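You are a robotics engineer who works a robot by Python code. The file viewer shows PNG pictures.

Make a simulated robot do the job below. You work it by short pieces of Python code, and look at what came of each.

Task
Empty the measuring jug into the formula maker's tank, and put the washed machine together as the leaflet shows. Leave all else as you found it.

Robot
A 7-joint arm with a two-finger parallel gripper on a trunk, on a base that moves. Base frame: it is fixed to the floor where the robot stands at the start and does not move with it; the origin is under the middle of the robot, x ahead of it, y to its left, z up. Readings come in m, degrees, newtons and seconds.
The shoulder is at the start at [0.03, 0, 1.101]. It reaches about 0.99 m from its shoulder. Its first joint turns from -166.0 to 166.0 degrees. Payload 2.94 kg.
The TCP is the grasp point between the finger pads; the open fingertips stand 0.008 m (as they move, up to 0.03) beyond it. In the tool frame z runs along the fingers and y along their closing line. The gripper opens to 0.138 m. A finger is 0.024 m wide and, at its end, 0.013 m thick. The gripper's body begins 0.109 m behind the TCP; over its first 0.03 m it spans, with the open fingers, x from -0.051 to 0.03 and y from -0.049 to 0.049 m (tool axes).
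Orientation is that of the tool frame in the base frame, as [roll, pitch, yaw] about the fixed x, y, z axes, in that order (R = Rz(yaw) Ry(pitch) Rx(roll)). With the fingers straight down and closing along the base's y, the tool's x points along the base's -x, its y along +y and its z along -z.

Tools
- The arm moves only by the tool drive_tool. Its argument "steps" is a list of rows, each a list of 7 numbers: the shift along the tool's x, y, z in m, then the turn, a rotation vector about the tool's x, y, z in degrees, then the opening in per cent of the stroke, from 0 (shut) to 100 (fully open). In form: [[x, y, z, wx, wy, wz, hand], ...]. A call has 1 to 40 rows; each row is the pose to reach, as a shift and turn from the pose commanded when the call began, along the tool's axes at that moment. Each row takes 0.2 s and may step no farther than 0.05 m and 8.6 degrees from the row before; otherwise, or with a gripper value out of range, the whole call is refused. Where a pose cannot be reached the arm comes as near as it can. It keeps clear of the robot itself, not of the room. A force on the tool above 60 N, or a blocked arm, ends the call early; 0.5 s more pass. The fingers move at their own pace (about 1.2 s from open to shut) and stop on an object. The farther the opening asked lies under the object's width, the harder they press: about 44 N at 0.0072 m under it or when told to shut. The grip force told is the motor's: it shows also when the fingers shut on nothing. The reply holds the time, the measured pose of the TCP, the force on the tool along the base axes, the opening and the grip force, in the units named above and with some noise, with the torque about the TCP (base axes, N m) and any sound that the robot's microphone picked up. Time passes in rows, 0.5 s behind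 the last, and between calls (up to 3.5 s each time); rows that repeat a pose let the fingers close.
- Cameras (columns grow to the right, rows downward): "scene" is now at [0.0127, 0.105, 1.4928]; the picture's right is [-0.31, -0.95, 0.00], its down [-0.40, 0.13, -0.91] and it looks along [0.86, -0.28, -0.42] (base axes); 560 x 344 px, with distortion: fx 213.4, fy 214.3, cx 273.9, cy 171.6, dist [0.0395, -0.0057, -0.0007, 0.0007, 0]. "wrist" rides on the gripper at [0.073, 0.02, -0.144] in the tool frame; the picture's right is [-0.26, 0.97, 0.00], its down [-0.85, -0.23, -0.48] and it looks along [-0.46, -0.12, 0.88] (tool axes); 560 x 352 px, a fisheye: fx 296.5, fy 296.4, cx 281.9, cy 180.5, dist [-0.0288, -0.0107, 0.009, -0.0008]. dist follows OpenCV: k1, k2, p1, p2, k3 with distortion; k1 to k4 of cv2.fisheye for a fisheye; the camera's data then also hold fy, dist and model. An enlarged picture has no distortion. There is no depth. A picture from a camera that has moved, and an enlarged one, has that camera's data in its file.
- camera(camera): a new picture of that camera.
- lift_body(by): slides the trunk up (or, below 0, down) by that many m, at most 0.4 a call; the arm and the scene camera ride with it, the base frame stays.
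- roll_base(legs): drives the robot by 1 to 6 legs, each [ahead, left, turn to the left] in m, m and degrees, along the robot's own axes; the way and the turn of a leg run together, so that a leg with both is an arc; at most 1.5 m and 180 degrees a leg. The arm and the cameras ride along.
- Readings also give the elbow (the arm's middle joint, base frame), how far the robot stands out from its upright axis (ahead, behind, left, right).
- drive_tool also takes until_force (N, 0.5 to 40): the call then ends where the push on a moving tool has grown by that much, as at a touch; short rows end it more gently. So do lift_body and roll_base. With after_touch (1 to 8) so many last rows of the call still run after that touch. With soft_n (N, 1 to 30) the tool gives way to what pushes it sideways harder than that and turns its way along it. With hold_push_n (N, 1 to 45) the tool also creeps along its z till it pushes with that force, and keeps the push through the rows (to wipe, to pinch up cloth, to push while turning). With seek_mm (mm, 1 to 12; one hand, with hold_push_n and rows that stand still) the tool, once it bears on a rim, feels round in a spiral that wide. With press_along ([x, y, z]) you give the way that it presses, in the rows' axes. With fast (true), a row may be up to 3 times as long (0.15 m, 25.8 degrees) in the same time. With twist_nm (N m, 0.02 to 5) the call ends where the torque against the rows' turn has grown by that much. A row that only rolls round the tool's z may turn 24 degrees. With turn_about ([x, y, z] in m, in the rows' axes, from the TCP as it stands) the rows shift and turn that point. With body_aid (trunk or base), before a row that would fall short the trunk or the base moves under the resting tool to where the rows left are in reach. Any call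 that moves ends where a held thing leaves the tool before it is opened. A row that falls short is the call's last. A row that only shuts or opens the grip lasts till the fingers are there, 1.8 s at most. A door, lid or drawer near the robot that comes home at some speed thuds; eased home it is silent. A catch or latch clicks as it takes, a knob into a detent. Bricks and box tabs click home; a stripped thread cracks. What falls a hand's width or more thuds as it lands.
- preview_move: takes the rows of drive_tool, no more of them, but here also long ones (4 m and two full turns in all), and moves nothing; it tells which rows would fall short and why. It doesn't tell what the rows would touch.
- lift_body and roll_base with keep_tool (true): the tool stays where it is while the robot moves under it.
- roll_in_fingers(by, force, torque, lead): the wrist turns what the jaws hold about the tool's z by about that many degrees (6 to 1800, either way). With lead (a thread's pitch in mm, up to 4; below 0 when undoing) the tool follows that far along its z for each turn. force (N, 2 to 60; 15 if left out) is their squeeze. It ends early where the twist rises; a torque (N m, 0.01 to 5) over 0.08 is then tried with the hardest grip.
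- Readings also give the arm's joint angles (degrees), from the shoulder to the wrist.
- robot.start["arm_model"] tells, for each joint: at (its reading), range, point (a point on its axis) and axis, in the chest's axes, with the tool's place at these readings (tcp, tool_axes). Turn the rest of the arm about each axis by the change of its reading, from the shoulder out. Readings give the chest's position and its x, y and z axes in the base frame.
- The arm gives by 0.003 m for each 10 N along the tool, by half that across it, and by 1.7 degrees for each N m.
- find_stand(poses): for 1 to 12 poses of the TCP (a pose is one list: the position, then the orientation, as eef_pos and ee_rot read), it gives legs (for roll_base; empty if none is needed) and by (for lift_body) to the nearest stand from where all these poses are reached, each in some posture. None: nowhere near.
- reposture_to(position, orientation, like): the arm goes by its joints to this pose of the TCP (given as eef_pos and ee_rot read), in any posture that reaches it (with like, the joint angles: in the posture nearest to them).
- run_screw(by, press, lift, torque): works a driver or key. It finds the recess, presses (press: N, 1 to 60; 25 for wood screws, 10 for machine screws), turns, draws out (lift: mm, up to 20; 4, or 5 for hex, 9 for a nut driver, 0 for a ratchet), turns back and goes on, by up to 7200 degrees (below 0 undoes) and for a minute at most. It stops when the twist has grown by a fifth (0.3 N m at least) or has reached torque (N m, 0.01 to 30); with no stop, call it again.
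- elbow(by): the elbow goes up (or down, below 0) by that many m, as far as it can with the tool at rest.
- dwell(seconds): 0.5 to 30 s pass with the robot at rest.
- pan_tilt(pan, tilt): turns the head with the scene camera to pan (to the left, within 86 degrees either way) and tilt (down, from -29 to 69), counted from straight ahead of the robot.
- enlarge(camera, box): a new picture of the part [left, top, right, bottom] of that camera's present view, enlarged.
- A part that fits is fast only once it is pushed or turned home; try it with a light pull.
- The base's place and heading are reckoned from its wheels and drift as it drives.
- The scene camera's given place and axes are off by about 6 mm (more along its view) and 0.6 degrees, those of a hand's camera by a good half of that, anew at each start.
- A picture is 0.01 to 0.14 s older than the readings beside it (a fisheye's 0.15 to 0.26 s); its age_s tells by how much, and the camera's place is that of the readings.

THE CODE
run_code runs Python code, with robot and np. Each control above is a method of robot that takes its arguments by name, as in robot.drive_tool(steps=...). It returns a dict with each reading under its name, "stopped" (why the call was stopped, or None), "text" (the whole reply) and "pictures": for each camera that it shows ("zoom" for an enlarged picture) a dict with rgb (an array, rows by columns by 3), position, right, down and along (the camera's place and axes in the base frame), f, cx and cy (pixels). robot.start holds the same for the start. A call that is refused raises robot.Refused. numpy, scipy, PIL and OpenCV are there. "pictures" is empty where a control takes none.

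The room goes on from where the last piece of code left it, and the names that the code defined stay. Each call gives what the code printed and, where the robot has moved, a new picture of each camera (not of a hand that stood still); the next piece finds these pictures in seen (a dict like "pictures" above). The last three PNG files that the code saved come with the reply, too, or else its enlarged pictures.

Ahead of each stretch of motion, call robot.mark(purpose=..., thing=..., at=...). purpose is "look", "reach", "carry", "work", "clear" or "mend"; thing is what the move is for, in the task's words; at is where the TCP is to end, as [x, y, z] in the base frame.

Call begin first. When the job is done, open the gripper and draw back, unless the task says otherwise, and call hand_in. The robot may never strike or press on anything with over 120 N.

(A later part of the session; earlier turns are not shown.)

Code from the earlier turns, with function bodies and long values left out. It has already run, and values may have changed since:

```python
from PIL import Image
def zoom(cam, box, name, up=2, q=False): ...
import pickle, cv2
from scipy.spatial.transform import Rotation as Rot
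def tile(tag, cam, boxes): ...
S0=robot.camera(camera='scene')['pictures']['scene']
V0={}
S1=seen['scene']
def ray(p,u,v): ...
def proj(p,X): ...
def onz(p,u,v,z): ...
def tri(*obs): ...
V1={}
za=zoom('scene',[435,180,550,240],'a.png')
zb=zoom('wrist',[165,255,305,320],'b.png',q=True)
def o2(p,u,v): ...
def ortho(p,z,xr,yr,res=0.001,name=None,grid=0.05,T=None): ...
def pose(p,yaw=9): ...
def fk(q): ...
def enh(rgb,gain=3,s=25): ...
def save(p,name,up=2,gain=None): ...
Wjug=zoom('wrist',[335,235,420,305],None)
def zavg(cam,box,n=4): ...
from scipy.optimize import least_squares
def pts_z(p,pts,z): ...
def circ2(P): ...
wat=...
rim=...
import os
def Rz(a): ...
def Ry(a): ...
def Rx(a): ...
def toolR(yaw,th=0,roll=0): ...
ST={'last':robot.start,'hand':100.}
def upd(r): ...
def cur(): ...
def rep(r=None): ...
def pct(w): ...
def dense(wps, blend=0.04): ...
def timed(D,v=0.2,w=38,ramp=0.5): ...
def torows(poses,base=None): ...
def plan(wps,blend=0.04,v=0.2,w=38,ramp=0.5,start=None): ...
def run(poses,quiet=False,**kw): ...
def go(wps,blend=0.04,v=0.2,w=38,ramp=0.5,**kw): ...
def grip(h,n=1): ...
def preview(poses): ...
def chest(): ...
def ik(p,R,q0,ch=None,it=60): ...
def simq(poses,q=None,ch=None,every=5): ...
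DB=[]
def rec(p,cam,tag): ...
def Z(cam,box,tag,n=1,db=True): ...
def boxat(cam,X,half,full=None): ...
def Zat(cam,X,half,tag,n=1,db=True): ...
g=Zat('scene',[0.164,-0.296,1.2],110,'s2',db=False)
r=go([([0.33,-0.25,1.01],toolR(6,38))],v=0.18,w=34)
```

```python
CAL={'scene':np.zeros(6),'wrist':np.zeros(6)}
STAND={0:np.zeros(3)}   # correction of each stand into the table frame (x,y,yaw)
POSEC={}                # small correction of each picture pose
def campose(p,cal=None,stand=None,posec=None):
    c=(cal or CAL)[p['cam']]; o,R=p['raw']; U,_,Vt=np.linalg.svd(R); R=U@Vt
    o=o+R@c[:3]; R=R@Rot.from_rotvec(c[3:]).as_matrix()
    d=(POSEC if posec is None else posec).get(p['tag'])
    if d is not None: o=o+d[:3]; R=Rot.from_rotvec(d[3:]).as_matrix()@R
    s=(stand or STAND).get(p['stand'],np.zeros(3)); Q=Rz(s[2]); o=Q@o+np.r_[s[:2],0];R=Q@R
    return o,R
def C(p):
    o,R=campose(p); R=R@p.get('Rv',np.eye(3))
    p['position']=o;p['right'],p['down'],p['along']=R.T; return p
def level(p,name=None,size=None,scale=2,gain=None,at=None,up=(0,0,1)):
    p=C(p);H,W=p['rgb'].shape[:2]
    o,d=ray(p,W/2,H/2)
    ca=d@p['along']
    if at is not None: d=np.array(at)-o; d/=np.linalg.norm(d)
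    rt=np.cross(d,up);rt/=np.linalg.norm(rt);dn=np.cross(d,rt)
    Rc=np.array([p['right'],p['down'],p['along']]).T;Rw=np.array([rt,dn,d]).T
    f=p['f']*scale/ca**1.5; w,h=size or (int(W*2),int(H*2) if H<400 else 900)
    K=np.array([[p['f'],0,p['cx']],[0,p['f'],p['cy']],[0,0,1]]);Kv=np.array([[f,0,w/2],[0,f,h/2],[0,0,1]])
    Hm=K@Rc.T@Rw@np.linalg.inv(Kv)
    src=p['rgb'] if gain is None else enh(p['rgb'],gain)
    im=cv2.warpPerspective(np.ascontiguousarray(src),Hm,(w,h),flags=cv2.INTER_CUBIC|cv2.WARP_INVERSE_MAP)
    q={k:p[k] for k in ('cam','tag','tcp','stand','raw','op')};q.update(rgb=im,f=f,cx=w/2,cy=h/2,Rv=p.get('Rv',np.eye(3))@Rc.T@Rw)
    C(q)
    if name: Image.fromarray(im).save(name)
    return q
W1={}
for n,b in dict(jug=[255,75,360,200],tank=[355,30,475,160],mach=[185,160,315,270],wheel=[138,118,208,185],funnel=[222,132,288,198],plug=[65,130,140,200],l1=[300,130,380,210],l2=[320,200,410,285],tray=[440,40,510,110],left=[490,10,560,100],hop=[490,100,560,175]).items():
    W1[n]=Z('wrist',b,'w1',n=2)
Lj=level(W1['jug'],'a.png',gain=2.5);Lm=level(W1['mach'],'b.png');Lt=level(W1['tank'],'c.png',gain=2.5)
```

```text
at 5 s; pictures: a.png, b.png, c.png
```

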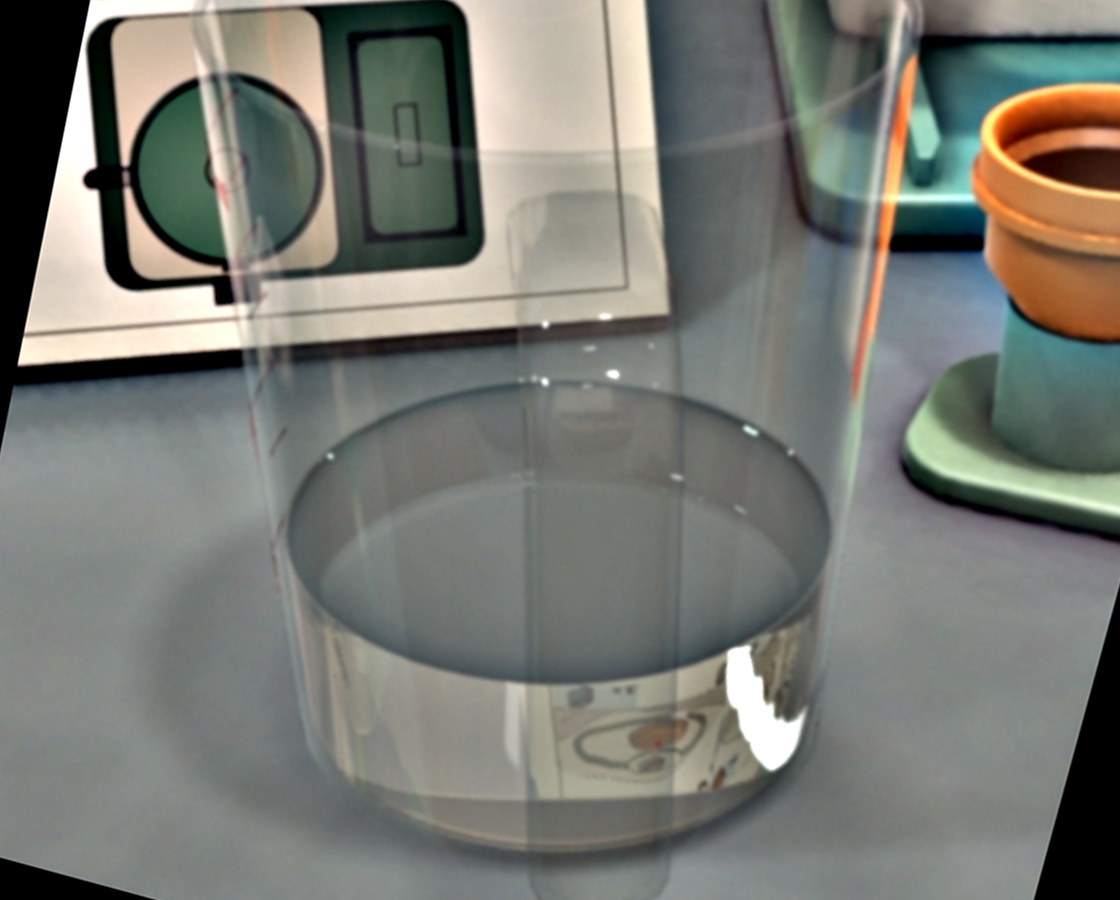

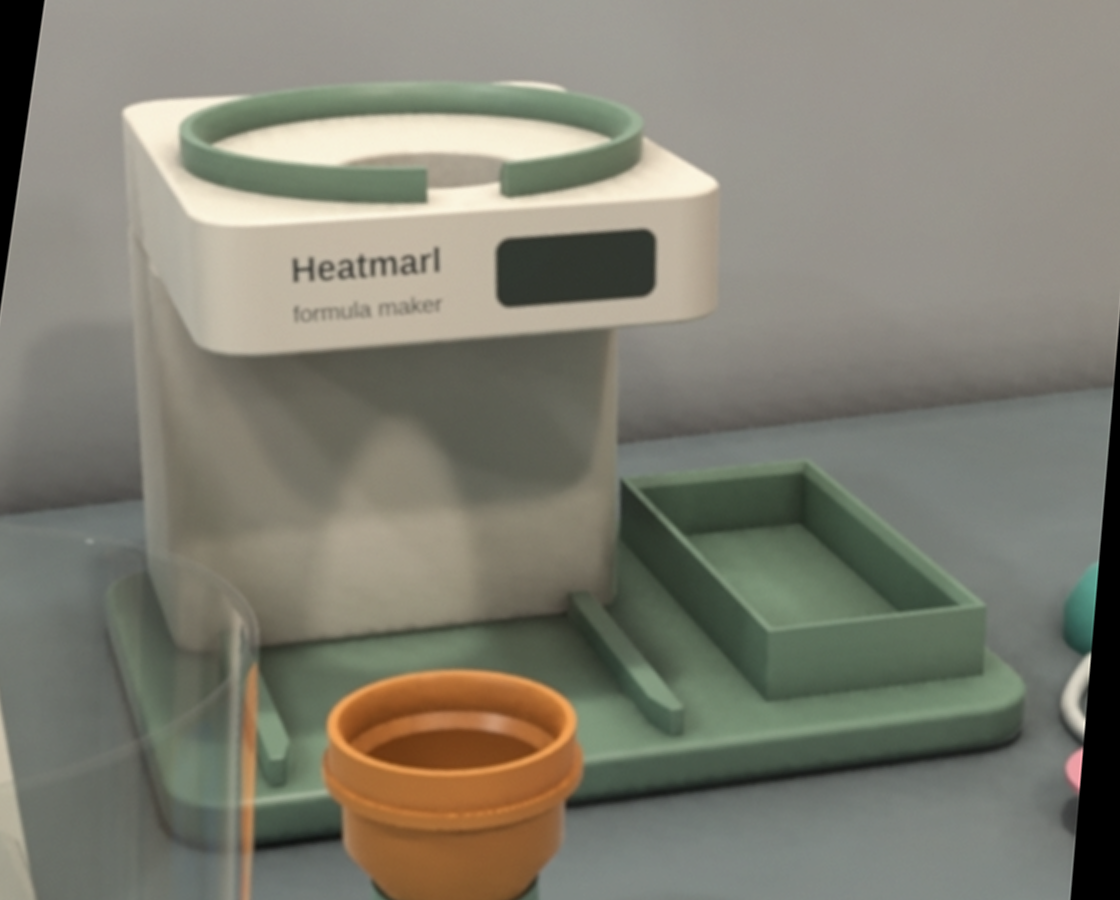

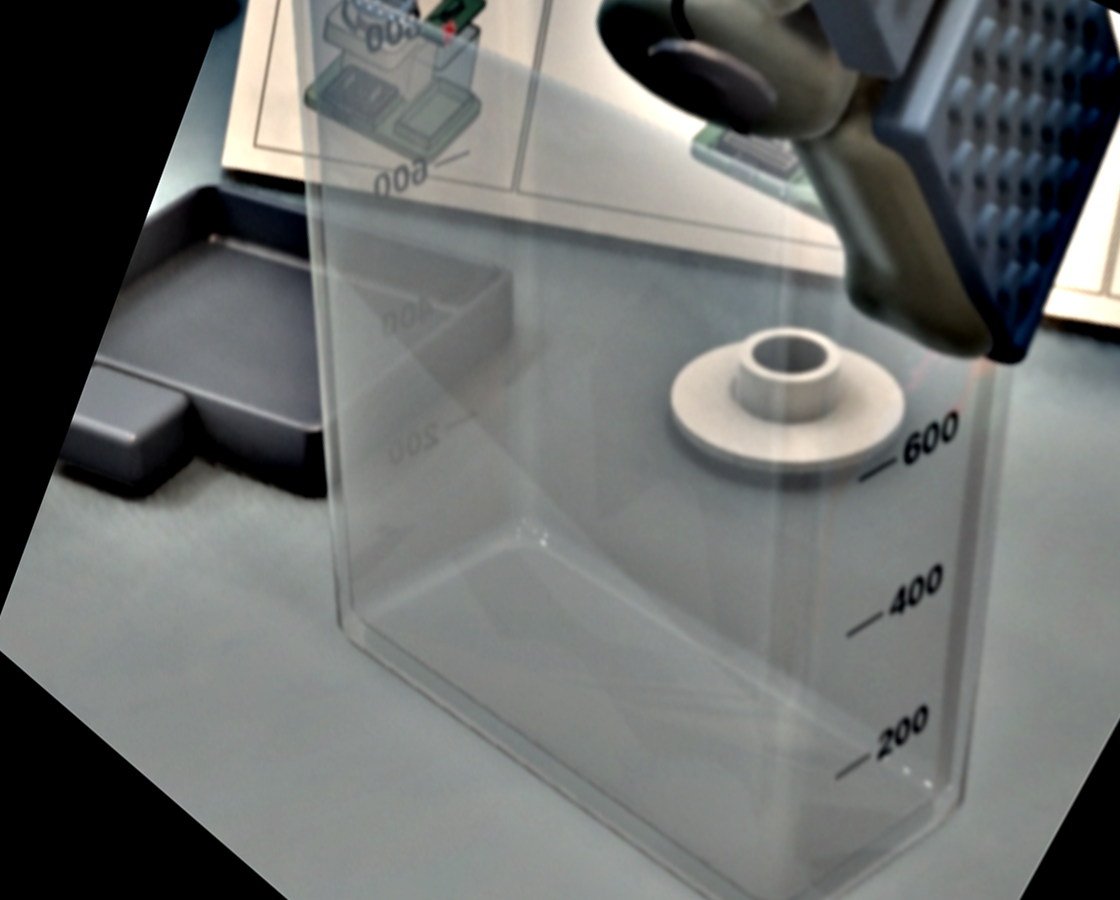

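```python
A=onz(S1,289.5,183,0.803);B=onz(S1,388,179,0.803)
ex=(B-A)/np.linalg.norm(B-A); nh=np.cross([0,0,1],ex)
def onplane(p,u,v,P0,n):
    o,d=ray(p,u,v); return o+d*((P0-o)@n)/(d@n)
TR=onplane(S1,395,105.5,B,ex); ey=(TR-B)/np.linalg.norm(TR-B); print(A,B,TR,np.linalg.norm(B-A),np.linalg.norm(TR-B))
LF=dict(O=A,ex=ex,ey=ey,w=np.linalg.norm(B-A),h=np.linalg.norm(TR-B))
def rectify(p,PL,res=0.0005,m=0.03):
    a=np.arange(-m,PL['w']+m,res);b=np.arange(PL['h']+m,-m,-res);AA,BB=np.meshgrid(a,b)
    P=PL['O']+AA.reshape(-1,1)*PL['ex']+BB.reshape(-1,1)*PL['ey']
    C(p);uv=proj(p,P).astype(np.float32).reshape(AA.shape+(2,))
    g=cv2.cvtColor(np.ascontiguousarray(p['rgb']),cv2.COLOR_RGB2GRAY);H,W=g.shape
    ok=(uv[...,0]>1)&(uv[...,0]<W-2)&(uv[...,1]>1)&(uv[...,1]<H-2)&(((P-p['position'])@p['along'])>0).reshape(AA.shape)
    return cv2.remap(g,uv[...,0],uv[...,1],cv2.INTER_CUBIC),ok,uv,P.reshape(AA.shape+(3,))
import json
for i in (5,6,7,8,9,10):
    j=json.load(open('pics/%03d_zoom.json'%i)); p=dict(j); p['rgb']=np.array(Image.open('pics/%03d_zoom.png'%i).convert('RGB'))
    if i==5: print(j)
    DB.append(rec(p,'scene','s0'))
ref=None
for p in DB:
    if p['tag']=='s1' and p['f']>900:
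        g,ok,uv,PP=rectify(p,LF)
        if ref is None: ref=np.zeros_like(g);got=np.zeros_like(ok)
        if ok.mean()>0.2: ref[ok&~got]=g[ok&~got];got|=ok
msk=np.zeros_like(ref);msk[85:-85,85:-85]=255
LFpts=cv2.goodFeaturesToTrack(cv2.GaussianBlur(ref,(0,0),1.5),60,0.05,45,mask=msk,blockSize=15)[:,0].astype(int)
LFref=ref; LFP=PP
OBS=[];PTS={}
def matchleaf(p,sr=40,hw=20,thr=0.8):
    g,ok,uv,PP=rectify(p,LF);n=0;cand=[]
    if ok.mean()<0.005: return 0
    for k,(x,y) in enumerate(LFpts):
        if not ok[y-hw:y+hw+1,x-hw:x+hw+1].all(): continue
        t=LFref[y-hw:y+hw+1,x-hw:x+hw+1];s=g[y-hw-sr:y+hw+sr+1,x-hw-sr:x+hw+sr+1]
        c=cv2.matchTemplate(s,t,cv2.TM_CCOEFF_NORMED);_,mx,_,(a,b)=cv2.minMaxLoc(c)
        if mx<thr or min(a,b)<1 or max(a,b)>2*sr-1: continue
        da=0.5*(c[b,a-1]-c[b,a+1])/(c[b,a-1]-2*mx+c[b,a+1]);db=0.5*(c[b-1,a]-c[b+1,a])/(c[b-1,a]-2*mx+c[b+1,a])
        xx,yy=x+a+da-sr,y+b+db-sr
        if not ok[int(yy)-hw:int(yy)+hw+1,int(xx)-hw:int(xx)+hw+1].all(): continue
        u=[float(cv2.getRectSubPix(np.ascontiguousarray(uv[...,i]),(1,1),(float(xx),float(yy)))[0,0]) for i in (0,1)]
        cand.append((k,u,(xx-x,yy-y)))
    if cand:
        med=np.median([c[2] for c in cand],0)
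        for k,u,d in cand:
            if np.linalg.norm(d-med)<14:
                OBS.append(('L%d'%k,p,u[0],u[1]));PTS.setdefault('L%d'%k,LFP[LFpts[k][1],LFpts[k][0]].copy());n+=1
    return n
print([(p['tag'],matchleaf(p)) for p in DB])
Image.fromarray(ref).save('a.png')
def mosaic(qs,name,cols=3):
    h=max(q['rgb'].shape[0] for q in qs);w=max(q['rgb'].shape[1] for q in qs);rows=(len(qs)+cols-1)//cols
    im=np.zeros((h*rows,w*min(cols,len(qs)),3),np.uint8);out=[]
    for i,q in enumerate(qs):
        x0,y0=(i%cols)*w,(i//cols)*h; im[y0:y0+q['rgb'].shape[0],x0:x0+q['rgb'].shape[1]]=q['rgb']
        d=dict(q);d['cx']+=x0;d['cy']+=y0;d['rgb']=im;out.append(d)
    Image.fromarray(im).save(name);return out
rec(za,'scene','s1')
Mw=mosaic([level(p,size=(500,420),scale=s,at=[0.59,-0.443,0.815]) for p,s in ((V0['wheel'],1.2),(V1['wheel'],1.0),(zb,2),(W1['wheel'],0.9))],'b.png',2)
Mc=mosaic([level(p,size=(500,420),scale=s,at=[0.572,-0.005,0.81]) for p,s in ((V0['tank'],3),(V1['cover'],3),(W1['tank'],3))],'c.png',2)
```

```text
[0.5986 0.188  0.803 ] [ 0.6918 -0.213   0.803 ] [ 0.8443 -0.1776  1.0492] 0.41169531222928646 0.2917112893969242
{'position': [0.0127, 0.105, 1.4928], 'right': [-0.3076, -0.9515, 0.0], 'down': [-0.403, 0.1303, -0.9059], 'along': [0.8619, -0.2787, -0.4236], 'f': 1993.6, 'cx': 873.4, 'cy': -216.8, 'age_s': 0.026}
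[('s0', 7), ('s0', 0), ('s0', 0), ('s0', 2), ('s0', 1), ('s0', 0), ('s0', 0), ('s0', 0), ('s0', 0), ('s0', 0), ('s1', 6), ('s1', 0), ('s1', 0), ('s1', 2), ('s1', 0), ('s1', 0), ('s1', 0), ('s1', 0), ('s1', 0), ('s1', 0), ('s1', 0), ('s1', 0), ('w0', 0), ('w0', 0), ('s1', 20), ('s1', 16), ('s1', 17), ('s1', 14), ('w0', 20), ('w1', 3), ('w1', 5), ('w1', 0), ('w1', 0), ('w1', 0), ('w1', 0), ('w1', 6), ('w1', 12), ('w1', 1), ('w1', 0), ('w1', 0), ('s0', 14), ('s0', 18), ('s0', 13), ('s0', 16), ('s0', 7), ('s0', 13)]
at 5 s; pictures: a.png, b.png, c.png
```

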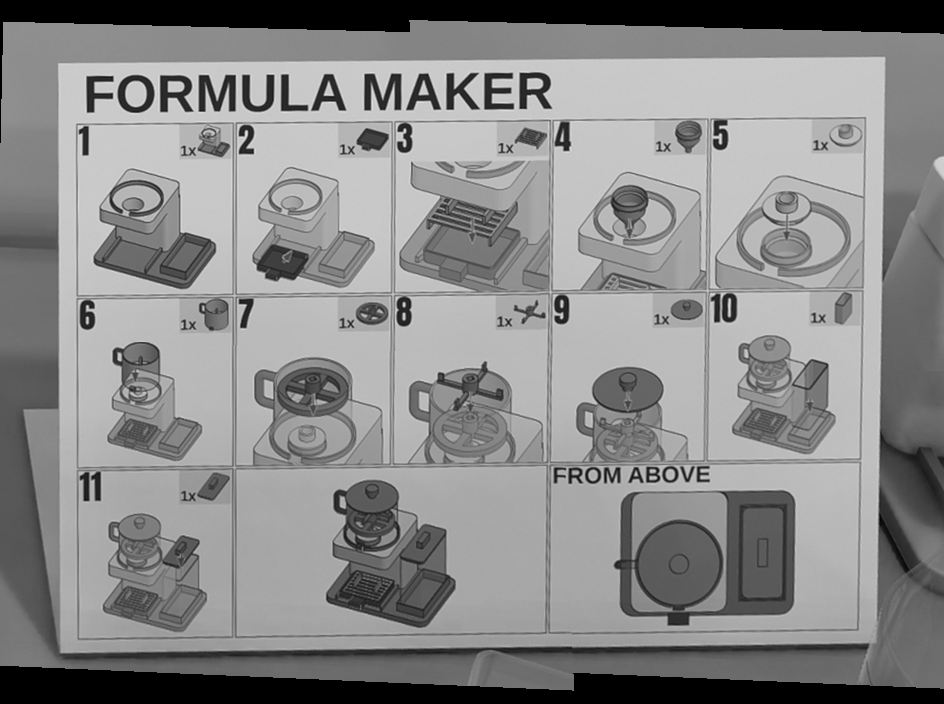

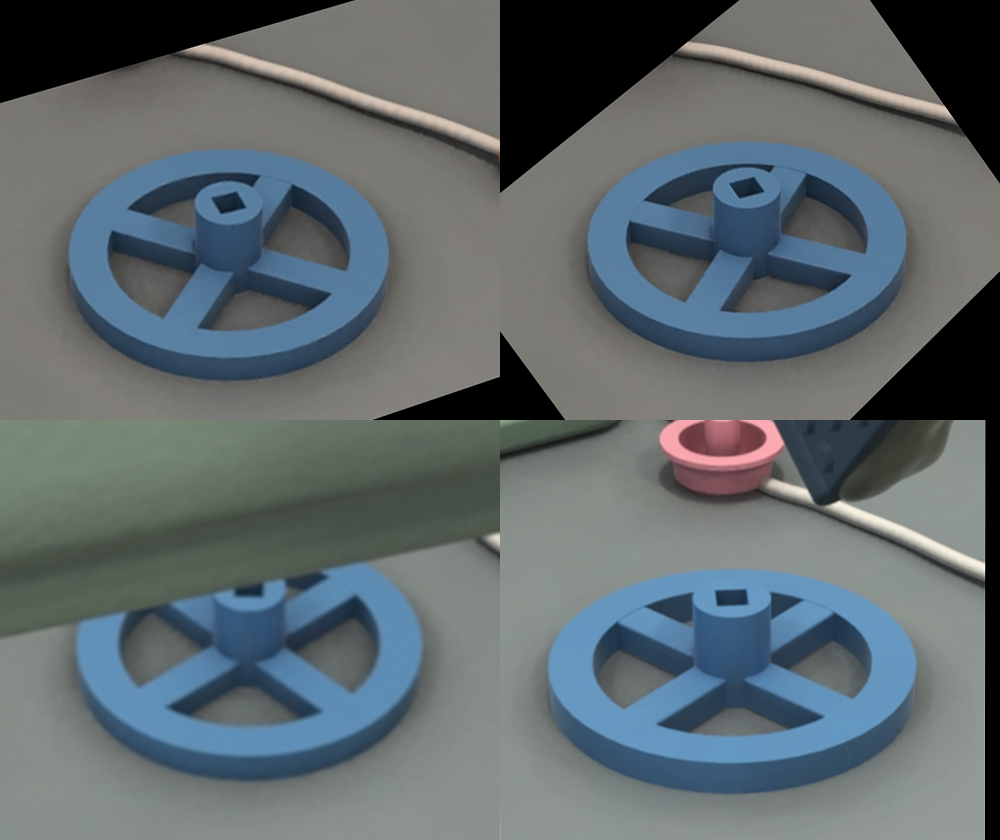

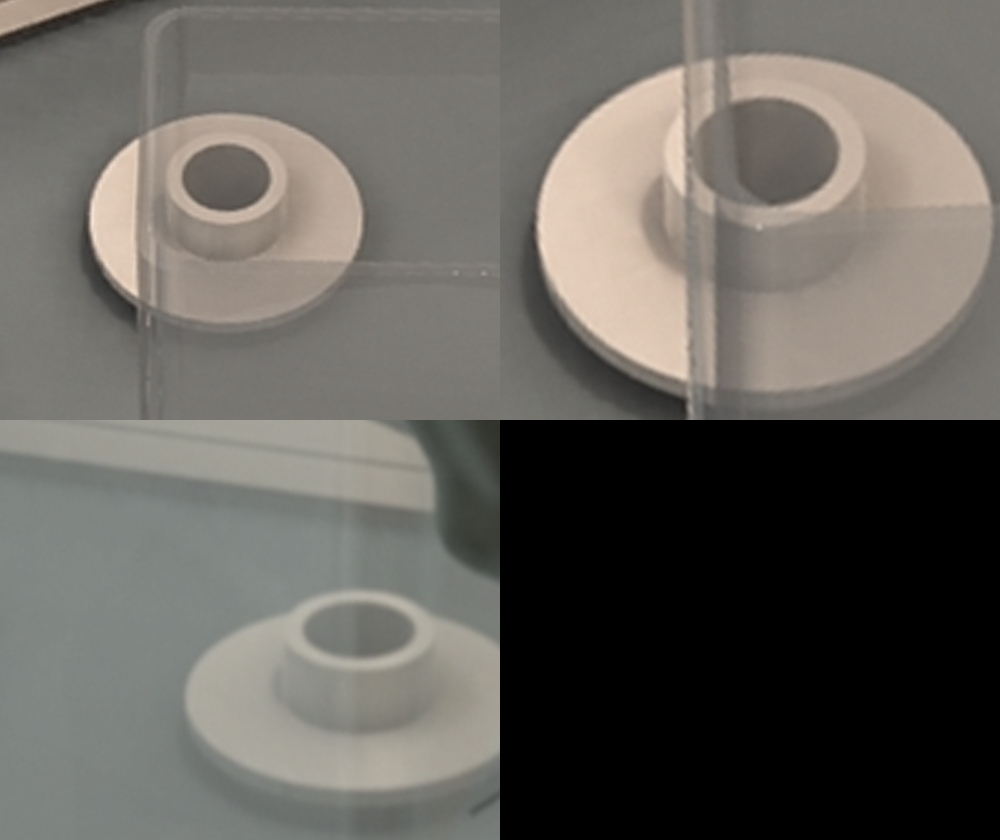

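```python
def addpt(name,*obs):
    for p,u,v in obs: OBS.append((name,p,u,v))
    al=[(C(p),u,v) for n,p,u,v in OBS if n==name]
    if len(al)>1: PTS[name],e=tri(*al); print(name,PTS[name],e[-len(obs):])
addpt('wheelc',*[(m,*uv) for m,uv in zip(Mw,[(228.5,202.5),(747,187),(250,593),(731.5,598)])])
addpt('wheel1',*[(m,*uv) for m,uv in zip(Mw,[(198,328),(720,311),(168,707),(655,724)])])
addpt('wheel2',*[(m,*uv) for m,uv in zip(Mw,[(332,294),(851,276),(320,710),(825,716)])])
addpt('coverc',*[(m,*uv) for m,uv in zip(Mc,[(227,177),(765,151),(359.5,630)])])
Mm=mosaic([level(p,size=(760,760),scale=s,at=[0.82,-0.365,0.885]) for p,s in ((V0['machine'],2.1),(V1['machine'],1.9))],'a.png',2)
FA=Z('wrist',[375,100,465,190],'w1',n=3,db=False);FB=Z('wrist',[98,165,188,255],'w1',n=3,db=False)
def bright(p,g=0.6):
    q=dict(p);q['rgb']=(255*(p['rgb']/255.)**g).astype(np.uint8);return q
Mf=mosaic([bright(FB),bright(FA)],'b.png',2)
Gs=Z('scene',[430,205,560,285],'s1',n=2,db=False);save(bright(Gs,0.7),'c.png')
```

```text
wheelc [ 0.5939 -0.4414  0.8224] [0.0053, 0.003, 0.004, 0.0019]
wheel1 [ 0.5751 -0.4102  0.8015] [0.006, 0.003, 0.005, 0.0022]
wheel2 [ 0.5548 -0.4488  0.8054] [0.0059, 0.0031, 0.0057, 0.0019]
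coverc [ 0.5931 -0.0091  0.7981] [0.005, 0.0035, 0.0033]
at 5 s; pictures: a.png, b.png, c.png
```

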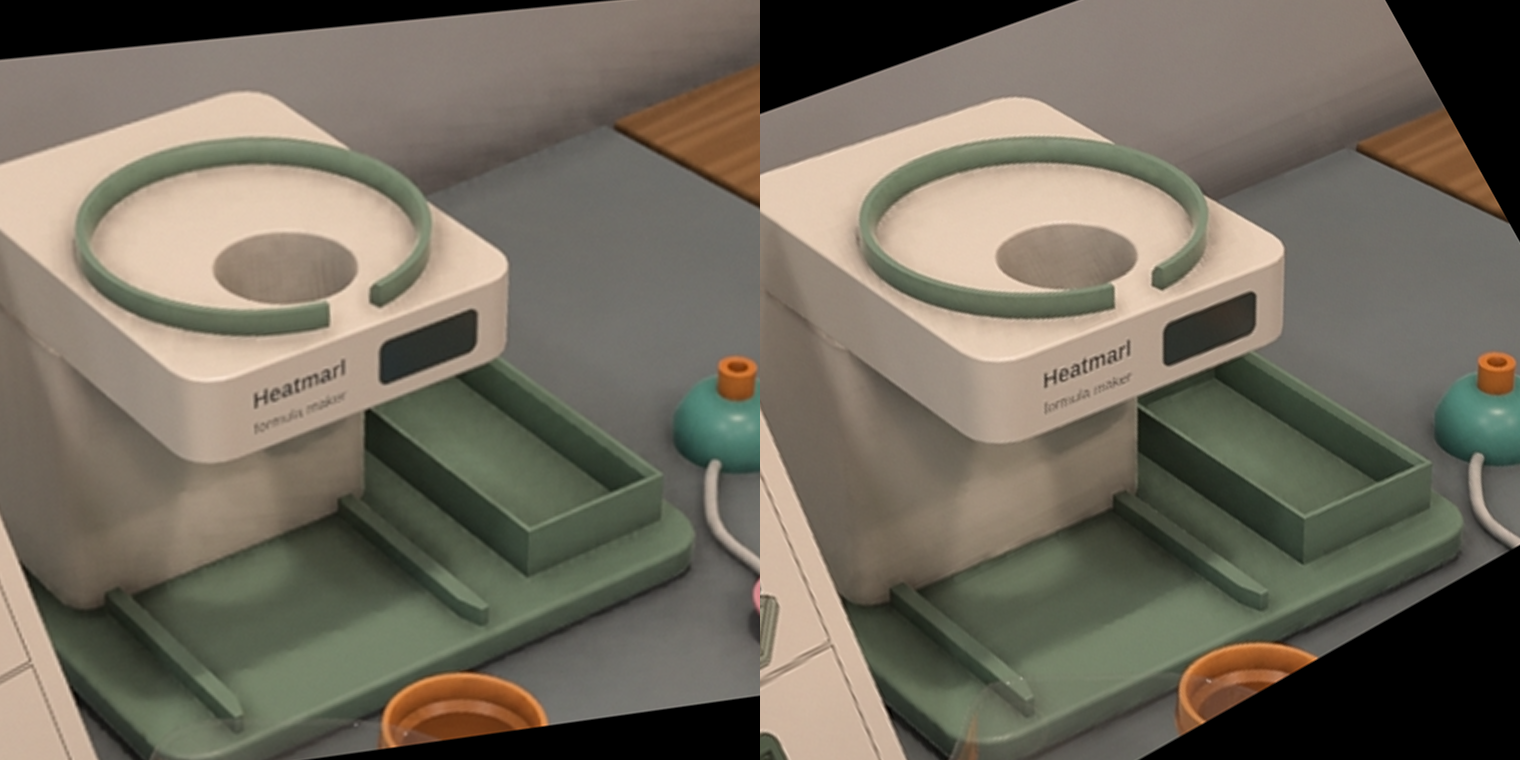

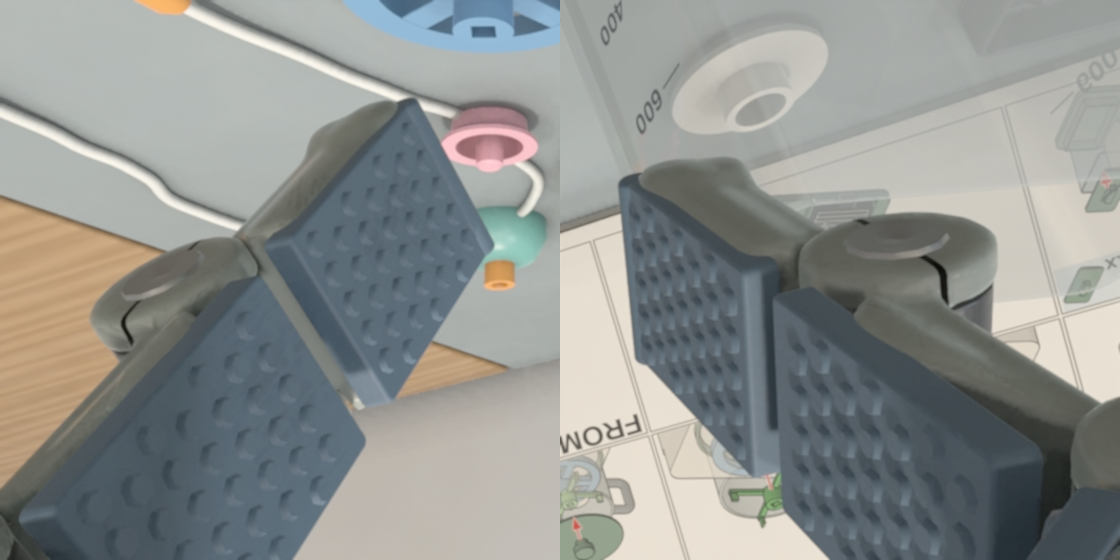

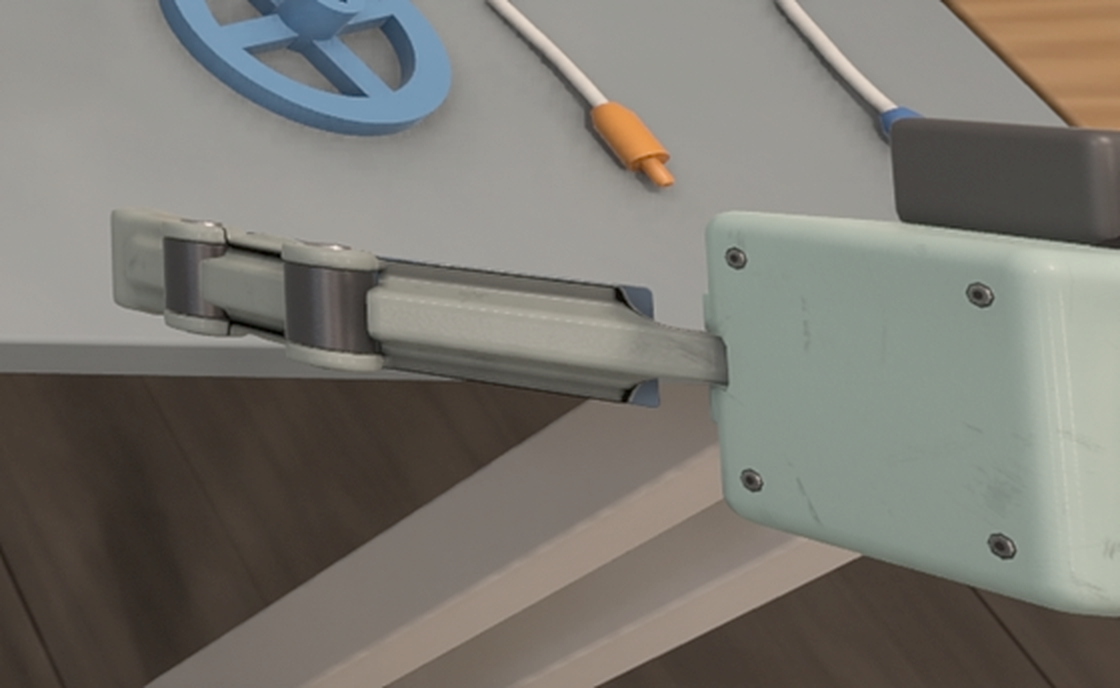

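```python
addpt('sockFL',(Mm[0],528,533),(Mm[1],1304,517),(Lm,768,632))
addpt('sockFR',(Mm[0],662,475),(Mm[1],1432,465),(Lm,986,606))
addpt('sockFLb',(Mm[0],528,576),(Mm[1],1303,561),(Lm,767,700))
addpt('notchL',(Mm[0],329.5,307),(Mm[1],1115,290),(Lm,427,171))
addpt('notchLb',(Mm[0],329.5,325),(Mm[1],1115,308),(Lm,427,202))
addpt('disp',(Mm[0],428,346.5),(Mm[1],1209,328.5),(Lm,576.5,268))
addpt('railR',(Mm[0],488,608),(Mm[1],1267,593),(Lm,684,710))
addpt('railL',(Mm[0],241,715),(Mm[1],1030,698),(Lm,280,759))
TOBS=[(Mf[0],415,99,'tip',1,-1),(Mf[0],494,246,'tip',-1,-1),(Mf[0],291,240,'bas',1,-1),(Mf[0],396,400,'bas',-1,-1),
      (Mf[1],620,182,'tip',1,1),(Mf[1],636,361,'tip',-1,1),(Mf[1],750,270,'bas',1,1),(Mf[1],752,474,'bas',-1,1),
      (Mf[0],163,274,'piv',1,-1),(Mf[1],897,239,'piv',1,1),(*o2(Gs,197,222),'piv',-1,1)]
TP=np.array([0.012,0.008,-0.02,0.014,0.08,-0.028])
ZC=[]  # (name, z, sigma) constraints
from scipy.sparse import lil_matrix
def BA(verbose=True,sp=0.0004,sr=0.0008):
    global TP
    names=[n for n in PTS if len({p['tag'] for m,p,u,v in OBS if m==n})>1]; ni={n:i for i,n in enumerate(names)}
    obs=[o for o in OBS if o[0] in ni]
    pics={}
    for o in obs: pics.setdefault(o[1]['tag'],o[1])
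    for o in TOBS: pics.setdefault(o[0]['tag'],o[0])
    tags=list(pics);ti={t:i for i,t in enumerate(tags)}
    stands=sorted({p['stand'] for p in pics.values()}-{0})
    def cdir(p,u,v):
        d=p.get('Rv',np.eye(3))@np.array([(u-p['cx'])/p['f'],(v-p['cy'])/p['f'],1]);return d/np.linalg.norm(d)
    D=np.array([cdir(*o[1:]) for o in obs]);I=np.array([ni[o[0]] for o in obs]);T=np.array([ti[o[1]['tag']] for o in obs])
    cnt={}
    for o in obs:
        if o[0][0]=='L': cnt[o[1]['tag']]=cnt.get(o[1]['tag'],0)+1
    Wt=np.array([1/0.0006/(max(1,cnt[o[1]['tag']]/12)**.5 if o[0][0]=='L' else 1) for o in obs])
    DT=np.array([cdir(*o[:3]) for o in TOBS])
    x0=np.r_[CAL['scene'],CAL['wrist'],TP,np.concatenate([POSEC.get(t,np.zeros(6)) for t in tags]),np.array([STAND.get(s,np.zeros(3))*[1,1,0.01] for s in stands]).ravel(),np.array([PTS[n] for n in names]).ravel()]
    a=18+6*len(tags);b=a+3*len(stands)
    def un(x):
        st={0:np.zeros(3)};st.update({s:x[a+3*i:a+3*i+3]*[1,1,100] for i,s in enumerate(stands)})
        return {'scene':x[:6],'wrist':x[6:12]},x[12:18],{t:x[18+6*i:24+6*i] for i,t in enumerate(tags)},st,x[b:].reshape(-1,3)
    def res(x,parts=False):
        cal,tp,pc,st,X=un(x)
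        cp=[campose(pics[t],cal,st,pc) for t in tags];O=np.array([c[0] for c in cp]);R=np.array([c[1] for c in cp])
        v=np.einsum('nji,nj->ni',R[T],X[I]-O[T]);v/=np.linalg.norm(v,axis=1)[:,None]
        r1=(v-D)
        r2=[]
        for o,d in zip(TOBS,DT):
            p=o[0];k,sx,sy=o[3:]
            Xt={'tip':[sx*tp[0],sy*0.0689,tp[1]],'bas':[sx*tp[0],sy*0.0689,tp[2]],'piv':[sx*tp[3],sy*tp[4],tp[5]]}[k]
            oo,RR=campose(p,cal,{-1:0},{} if p['cam']=='wrist' else pc)
            w=RR.T@(p['tcp'][0]+p['tcp'][1]@Xt-oo);r2.append(w/np.linalg.norm(w)-d)
        r2=np.array(r2)
        if parts: return r1,r2
        return np.r_[(r1*Wt[:,None]).ravel(),r2.ravel()/0.002,x[:3]/0.006,x[3:6]/0.01,x[6:9]/0.003,x[9:12]/0.005,(tp[0]-0.012)/0.001,(tp[1]-0.008)/0.0007,(x[18:a].reshape(-1,6)/([sp]*3+[sr]*3)).ravel(),[(X[ni[n]][2]-z)/s for n,z,s in ZC]]
    s=least_squares(res,x0,x_scale=0.001,loss='soft_l1',f_scale=2,max_nfev=25)
    cal,TP,pc,st,X=un(s.x);CAL.update(cal);POSEC.update(pc);STAND.update(st)
    for n in names: PTS[n]=X[ni[n]]
    r1,r2=res(s.x,True);cov=np.linalg.pinv(s.jac.T@s.jac);sd=np.sqrt(np.diag(cov))
    if verbose:
        print('scene',cal['scene'][:3]*1000,np.degrees(cal['scene'][3:]),'sd',sd[:3]*1000,np.degrees(sd[3:6]))
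        print('wrist',cal['wrist'][:3]*1000,np.degrees(cal['wrist'][3:]),'sd',sd[6:9]*1000,np.degrees(sd[9:12]))
        print('tp',TP,'tool res mrad',np.linalg.norm(r2,axis=1).round(4)*1000)
        for t in tags: print(t,'rms mrad %.2f'%(1000*np.sqrt((r1[T==ti[t]]**2).sum(1).mean())),(pc[t][:3]*1000).round(2),np.degrees(pc[t][3:]).round(3))
        print('stands',st)
        for n in names:
            if n[0]!='L': print(n,PTS[n],(sd[b+3*ni[n]:b+3*ni[n]+3]*1000).round(1),(np.linalg.norm(r1[I==ni[n]],axis=1)*1000).round(1))
BA()
```

```text
sockFL [ 0.7758 -0.4087  0.8293] [0.0045, 0.0036, 0.001]
sockFR [ 0.7771 -0.471   0.8321] [0.004, 0.0034, 0.0007]
sockFLb [ 0.775  -0.4086  0.8094] [0.0044, 0.0033, 0.0011]
notchL [ 0.7671 -0.3179  0.9613] [0.0033, 0.0033, 0.0004]
notchLb [ 0.7675 -0.318   0.9537] [0.0033, 0.0035, 0.0006]
disp [ 0.7621 -0.3541  0.9367] [0.0033, 0.0035, 0.0005]
railR [ 0.7598 -0.3813  0.8145] [0.0046, 0.0027, 0.002]
railL [ 0.7559 -0.2744  0.8106] [0.0047, 0.0025, 0.0025]
scene [-1.1749 -0.0951  5.0026] [ 0.4388 -0.4866 -0.5133] sd [2.1512 1.9609 1.917 ] [0.1503 0.1063 0.0856]
wrist [4.0403 3.3307 0.8976] [0.0765 0.2601 0.1269] sd [0.4076 0.6583 0.7946] [0.1551 0.1212 0.0715]
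tp [ 0.0116  0.0069 -0.0259  0.0126  0.0823 -0.0286] tool res mrad [1.3 2.2 2.7 2.3 3.3 4.9 7.8 5.5 1.  1.2 2.2]
s0 rms mrad 0.20 [ 0.02  0.02 -0.1 ] [ 0.02   0.003 -0.009]
s1 rms mrad 0.21 [ 0.04 -0.02  0.08] [-0.011 -0.014  0.019]
w0 rms mrad 0.43 [0.34 0.11 0.19] [-0.001 -0.066  0.012]
w1 rms mrad 0.21 [-0.57 -0.22 -0.16] [-0.001  0.051 -0.018]
stands {0: array([0., 0., 0.])}
wheelc [ 0.6196 -0.4453  0.8105] [2.7 1.6 2.3] [0.7 0.6 1.6 0.4]
wheel1 [ 0.5991 -0.4126  0.7901] [2.6 1.4 2.4] [0.2 0.2 0.7 0.6]
wheel2 [ 0.5805 -0.4542  0.7918] [2.6 1.7 2.4] [0.2 0.5 0.8 0.4]
coverc [ 0.6013 -0.0022  0.7999] [2.3 1.4 1.9] [0.1 0.2 0.1]
sockFL [ 0.809  -0.4123  0.8179] [3.6 1.7 2.6] [0.4 0.6 0.1]
sockFR [ 0.8148 -0.4792  0.8184] [3.9 2.1 2.7] [0.4 0.5 0.1]
sockFLb [ 0.8088 -0.4126  0.7969] [3.7 1.8 2.7] [0.2 0.6 0.3]
notchL [ 0.79   -0.3152  0.9585] [3.  1.1 1.8] [0.2 0.3 0.1]
notchLb [ 0.7906 -0.3153  0.9506] [3.  1.2 1.8] [0.4 0.3 0.3]
disp [ 0.7876 -0.3532  0.9322] [3.1 1.3 1.9] [0.1 0.1 0.1]
railR [ 0.7912 -0.3837  0.8036] [3.5 1.6 2.6] [0.3 0.4 0.4]
railL [ 0.78   -0.2714  0.8039] [3.2 1.2 2.4] [0.4 0.4 0.3]
at 5 s; pictures: none, as the robot has not moved
```

```python
rec(S1,'scene','s1');rec(S0,'scene','s0')
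def recal():
    for p in DB+[S0,S1]: C(p)
recal()
def P1(p,pts,z): C(p); return np.array([onz(p,u,v,z) for u,v in pts])
wl=[(288,535),(330,457),(440,398),(560,381),(680,398),(790,453),(831,535),(790,612),(680,667),(560,682),(440,667),(330,612)]
for z in (0.812,0.816,0.82):
    print(z,[circ2(pts_z(p,q,z)) for p,q in wat],circ2(P1(Lj,wl,z)))
for z in (0.905,0.91,0.915,0.92):
    print(z,circ2(pts_z(V1['jugtop'],rim,z)),circ2(P1(Lj,[(192,20),(240,88),(330,130),(450,152),(560,158),(700,148),(800,122),(885,75),(922,15)],z)),pts_z(V1['jugtop'],[(380,45),(420,28),(480,35)],z).round(4).tolist())
for z in (0.78,0.785):
    print('bottom',z,circ2(pts_z(Wjug,[(158,370),(200,280),(300,205),(430,179),(560,198),(615,230)],z)))
C(Lj)
print('handle bottom',tri(o2(V1['jug'],622,607),o2(V0['jug'],697,630),o2(Wjug,312,148),(Lj,600,878)))
print('handle bend',tri(o2(V1['jug'],755,410),o2(V0['jug'],728,400),o2(Wjug,462,545)))
ZT=0.782
print(pts_z(V1['tank'],[(195,522),(690,674)],ZT),pts_z(V0['tank'],[(348,630),(800,582)],ZT),P1(Lt,[(325,628),(975,802)],ZT))
for z in (0.925,0.93,0.935):
    print(z,pts_z(V1['tank'],[(305,172),(885,338),(890,162),(352,18)],z).round(4).tolist())
q=dict(V1['jugtop']);q['rgb']=enh(q['rgb'],4)
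_=ortho(q,0.912,(0.50,0.67),(-0.28,-0.12),0.0002,'a.png',grid=0.02)
W1['jugtop']=Zat('wrist',[0.59,-0.2,0.91],55,'w1',n=4); Ljt=level(W1['jugtop'],'b.png',gain=4,size=(1120,600))
```

```text
0.812 [array([ 0.5875, -0.2029,  0.051 ,  0.0009]), array([ 0.5875, -0.204 ,  0.0509,  0.0007]), array([ 0.5907, -0.1959,  0.0519,  0.0004])] [ 0.5942 -0.1969  0.0521  0.0003]
0.816 [array([ 0.5841, -0.201 ,  0.0507,  0.0009]), array([ 0.5839, -0.2018,  0.0506,  0.0007]), array([ 0.5861, -0.1966,  0.0514,  0.0004])] [ 0.5882 -0.1976  0.0514  0.0003]
0.82 [array([ 0.5807, -0.1992,  0.0504,  0.0009]), array([ 0.5803, -0.1996,  0.0503,  0.0007]), array([ 0.5815, -0.1973,  0.0509,  0.0003])] [ 0.5822 -0.1982  0.0506  0.0003]
0.905 [ 0.599  -0.2111  0.0617  0.0005] [ 0.6268 -0.1932  0.0669  0.0003] [[0.6667, -0.1888, 0.905], [0.6731, -0.1973, 0.905], [0.6731, -0.208, 0.905]]
0.91 [ 0.5937 -0.2078  0.0611  0.0005] [ 0.6145 -0.1945  0.0651  0.0003] [[0.6607, -0.1857, 0.91], [0.6671, -0.1941, 0.91], [0.6671, -0.2048, 0.91]]
0.915 [ 0.5883 -0.2045  0.0606  0.0005] [ 0.6023 -0.1959  0.0632  0.0003] [[0.6548, -0.1826, 0.915], [0.661, -0.191, 0.915], [0.6611, -0.2015, 0.915]]
0.92 [ 0.583  -0.2012  0.06    0.0005] [ 0.59   -0.1972  0.0613  0.0003] [[0.6488, -0.1795, 0.92], [0.655, -0.1878, 0.92], [0.6551, -0.1983, 0.92]]
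bottom 0.78 [ 0.5831 -0.1973  0.0509  0.0005]
bottom 0.785 [ 0.5778 -0.1981  0.0504  0.0005]
handle bottom (array([ 0.4867, -0.2137,  0.8161]), [0.0004, 0.0013, 0.0005, 0.001])
handle bend (array([ 0.4894, -0.2136,  0.9074]), [0.0034, 0.0026, 0.0008])
[[ 0.4749  0.0368  0.782 ]
 [ 0.4516 -0.0923  0.782 ]] [[ 0.4756  0.0356  0.782 ]
 [ 0.451  -0.0915  0.782 ]] [[ 0.4742  0.0331  0.782 ]
 [ 0.5059 -0.1034  0.782 ]]
0.925 [[0.4812, 0.0356, 0.925], [0.4554, -0.0946, 0.925], [0.5108, -0.1044, 0.925], [0.5355, 0.0228, 0.925]]
0.93 [[0.4768, 0.0367, 0.93], [0.4512, -0.0923, 0.93], [0.5061, -0.102, 0.93], [0.5305, 0.024, 0.93]]
0.935 [[0.4723, 0.0378, 0.935], [0.447, -0.09, 0.935], [0.5014, -0.0996, 0.935], [0.5256, 0.0252, 0.935]]
at 5 s; pictures: a.png, b.png
```

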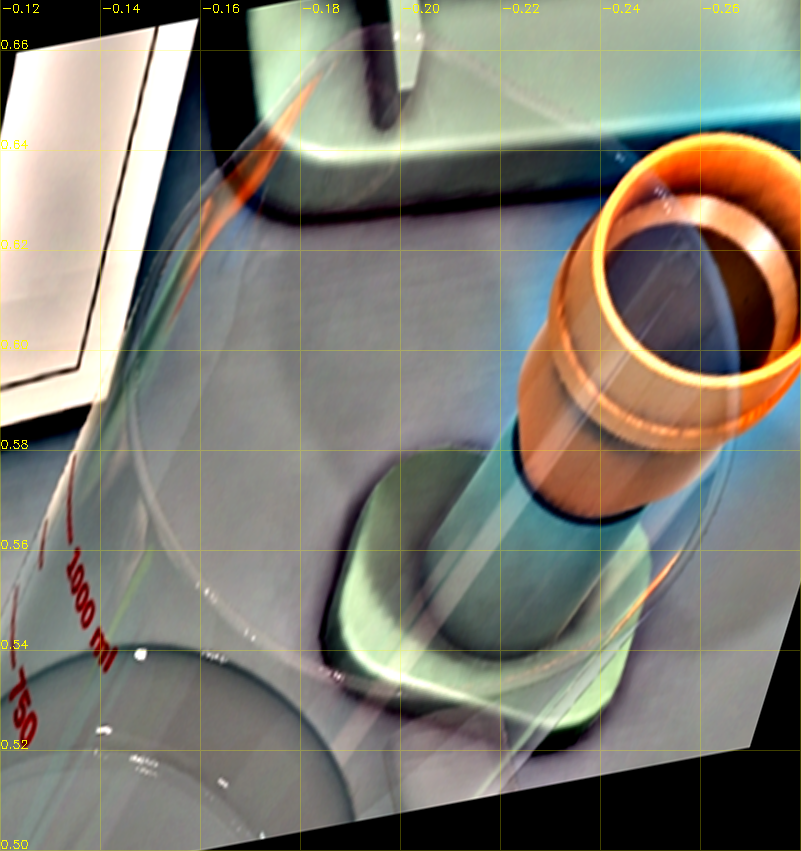

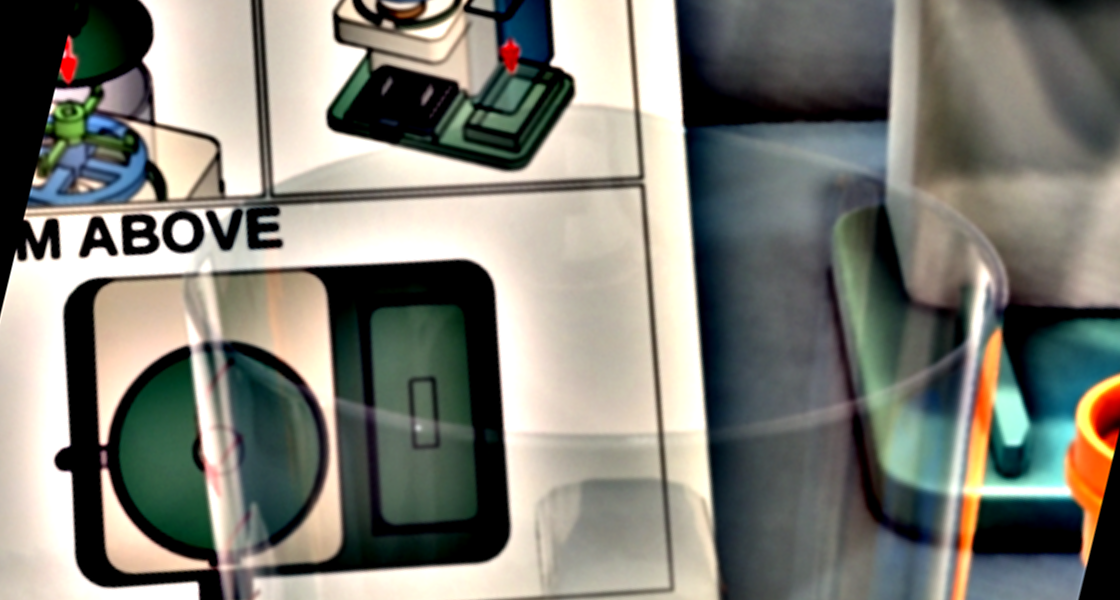

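```python
Wf=rec(robot.camera(camera='wrist')['pictures']['wrist'],'wrist','w1');C(Wf)
p,R=cur()
for uv in ((487,172),(436,135),(81,263),(116,212)):
    print(R.T@(onplane(Wf,*uv,p+R[:,0]*0.013,R[:,0])-p))
JC=np.array([0.580,-0.1985]);JY=9.4
Rj=toolR(JY,65); Gj=np.r_[JC,0.875]-0.002*Rj[:,2]
r=go([(Gj-0.085*Rj[:,2],Rj)],v=0.15,w=30)
```

```text
[ 0.013   0.0846 -0.0684]
[ 0.013   0.082  -0.0296]
[ 0.013  -0.0842 -0.0704]
[ 0.013  -0.0848 -0.0286]
clock 7.8 | stopped None | eef_pos [0.5007, -0.2117, 0.9112] | ee_rot [-179.8, 65.0, -170.4] | contact_force [-0.3, -0.2, 0.0] | wrist_torque [0.0, -0.02, -0.02] | opening 0.1378 | finger_force 0.0 | joint angles [-69.8, -83.1, -107.0, 132.7, 28.3, -14.5, -120.2] | elbow [-0.0623, -0.3488, 1.1309] | robot x, y, heading [-0.0022, -0.0023, 0.0] | chest position [0.0004, -0.0004, 1.0997]
    joints allow a turn about the tool's z of [290.0, -170.0]
at 8 s; pictures: scene, wrist
```

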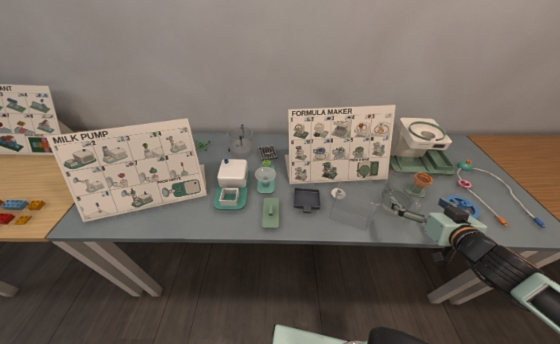

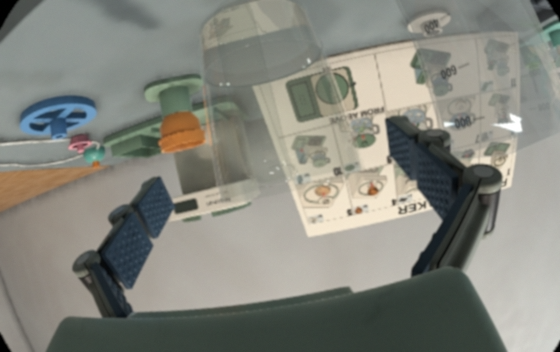

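```python
W2={}
for n,b in dict(l1=[275,55,385,150],l2=[290,135,400,240],l3=[410,30,525,125],mach=[160,150,260,230],sock=[95,70,215,170],wheel=[15,85,105,150],cover=[400,0,460,50]).items():
    W2[n]=Z('wrist',b,'w2',n=2)
print([matchleaf(p) for p in W2.values()])
M2=mosaic([level(W2[n],size=(600,400),scale=s,at=PTS[a]) for n,s,a in (('mach',1.6,'notchLb'),('sock',2.2,'sockFL'),('wheel',1.2,'wheelc'),('cover',1,'coverc'))],'a.png',2)
for m,ns in zip(M2,(['notchL','notchLb','disp'],['sockFL','sockFR','sockFLb','railR'],['wheelc','wheel1','wheel2'],['coverc'])):
    for n in ns: print(n,proj(m,PTS[n]).round(1))
def circle(c,r,z,n=60): 
    t=np.linspace(0,2*np.pi,n); return np.c_[c[0]+r*np.cos(t),c[1]+r*np.sin(t),np.full(n,z)]
def overlay(p,lines,name,up=2,col=(255,0,0)):
    C(p);im=cv2.resize(np.ascontiguousarray(p['rgb']),None,fx=up,fy=up,interpolation=cv2.INTER_CUBIC)
    for L in lines:
        L=np.array(L,float)
        if len(L)<20: L=np.concatenate([np.linspace(L[i],L[i+1],12) for i in range(len(L)-1)])
        uv=(proj(p,L)+0.5)*up-0.5; cv2.polylines(im,[np.round(np.clip(uv,-5000,5000)*16).astype(np.int32)],False,col,1,cv2.LINE_AA,4)
    if name: Image.fromarray(im).save(name)
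    return im
def full(cam,tag='x'): return C(rec(robot.camera(camera=cam)['pictures'][cam],cam,tag))
TK=np.array([(0.476,0.036),(0.451,-0.092),(0.506,-0.102),(0.530,0.024),(0.476,0.036)])
_=overlay(full('wrist'),[circle(JC,0.06,0.923),circle(JC,0.0507,ZT),np.c_[TK,[0.931]*5]],'b.png')
Gs2=Z('scene',[375,170,485,255],'s1b',n=2,db=False);save(Gs2,'c.png')
```

```text
[7, 11, 14, 0, 0, 0, 0]
notchL [[300.3 156.4]]
notchLb [[300. 200.]]
disp [[504.7 301.7]]
sockFL [[900. 200.]]
sockFR [[1191.6  170.1]]
sockFLb [[901.4 306.3]]
railR [[793.5 303.4]]
wheelc [[300. 600.]]
wheel1 [[240.5 741.8]]
wheel2 [[447.5 714.9]]
coverc [[900. 600.]]
at 8 s; pictures: a.png, b.png, c.png
```

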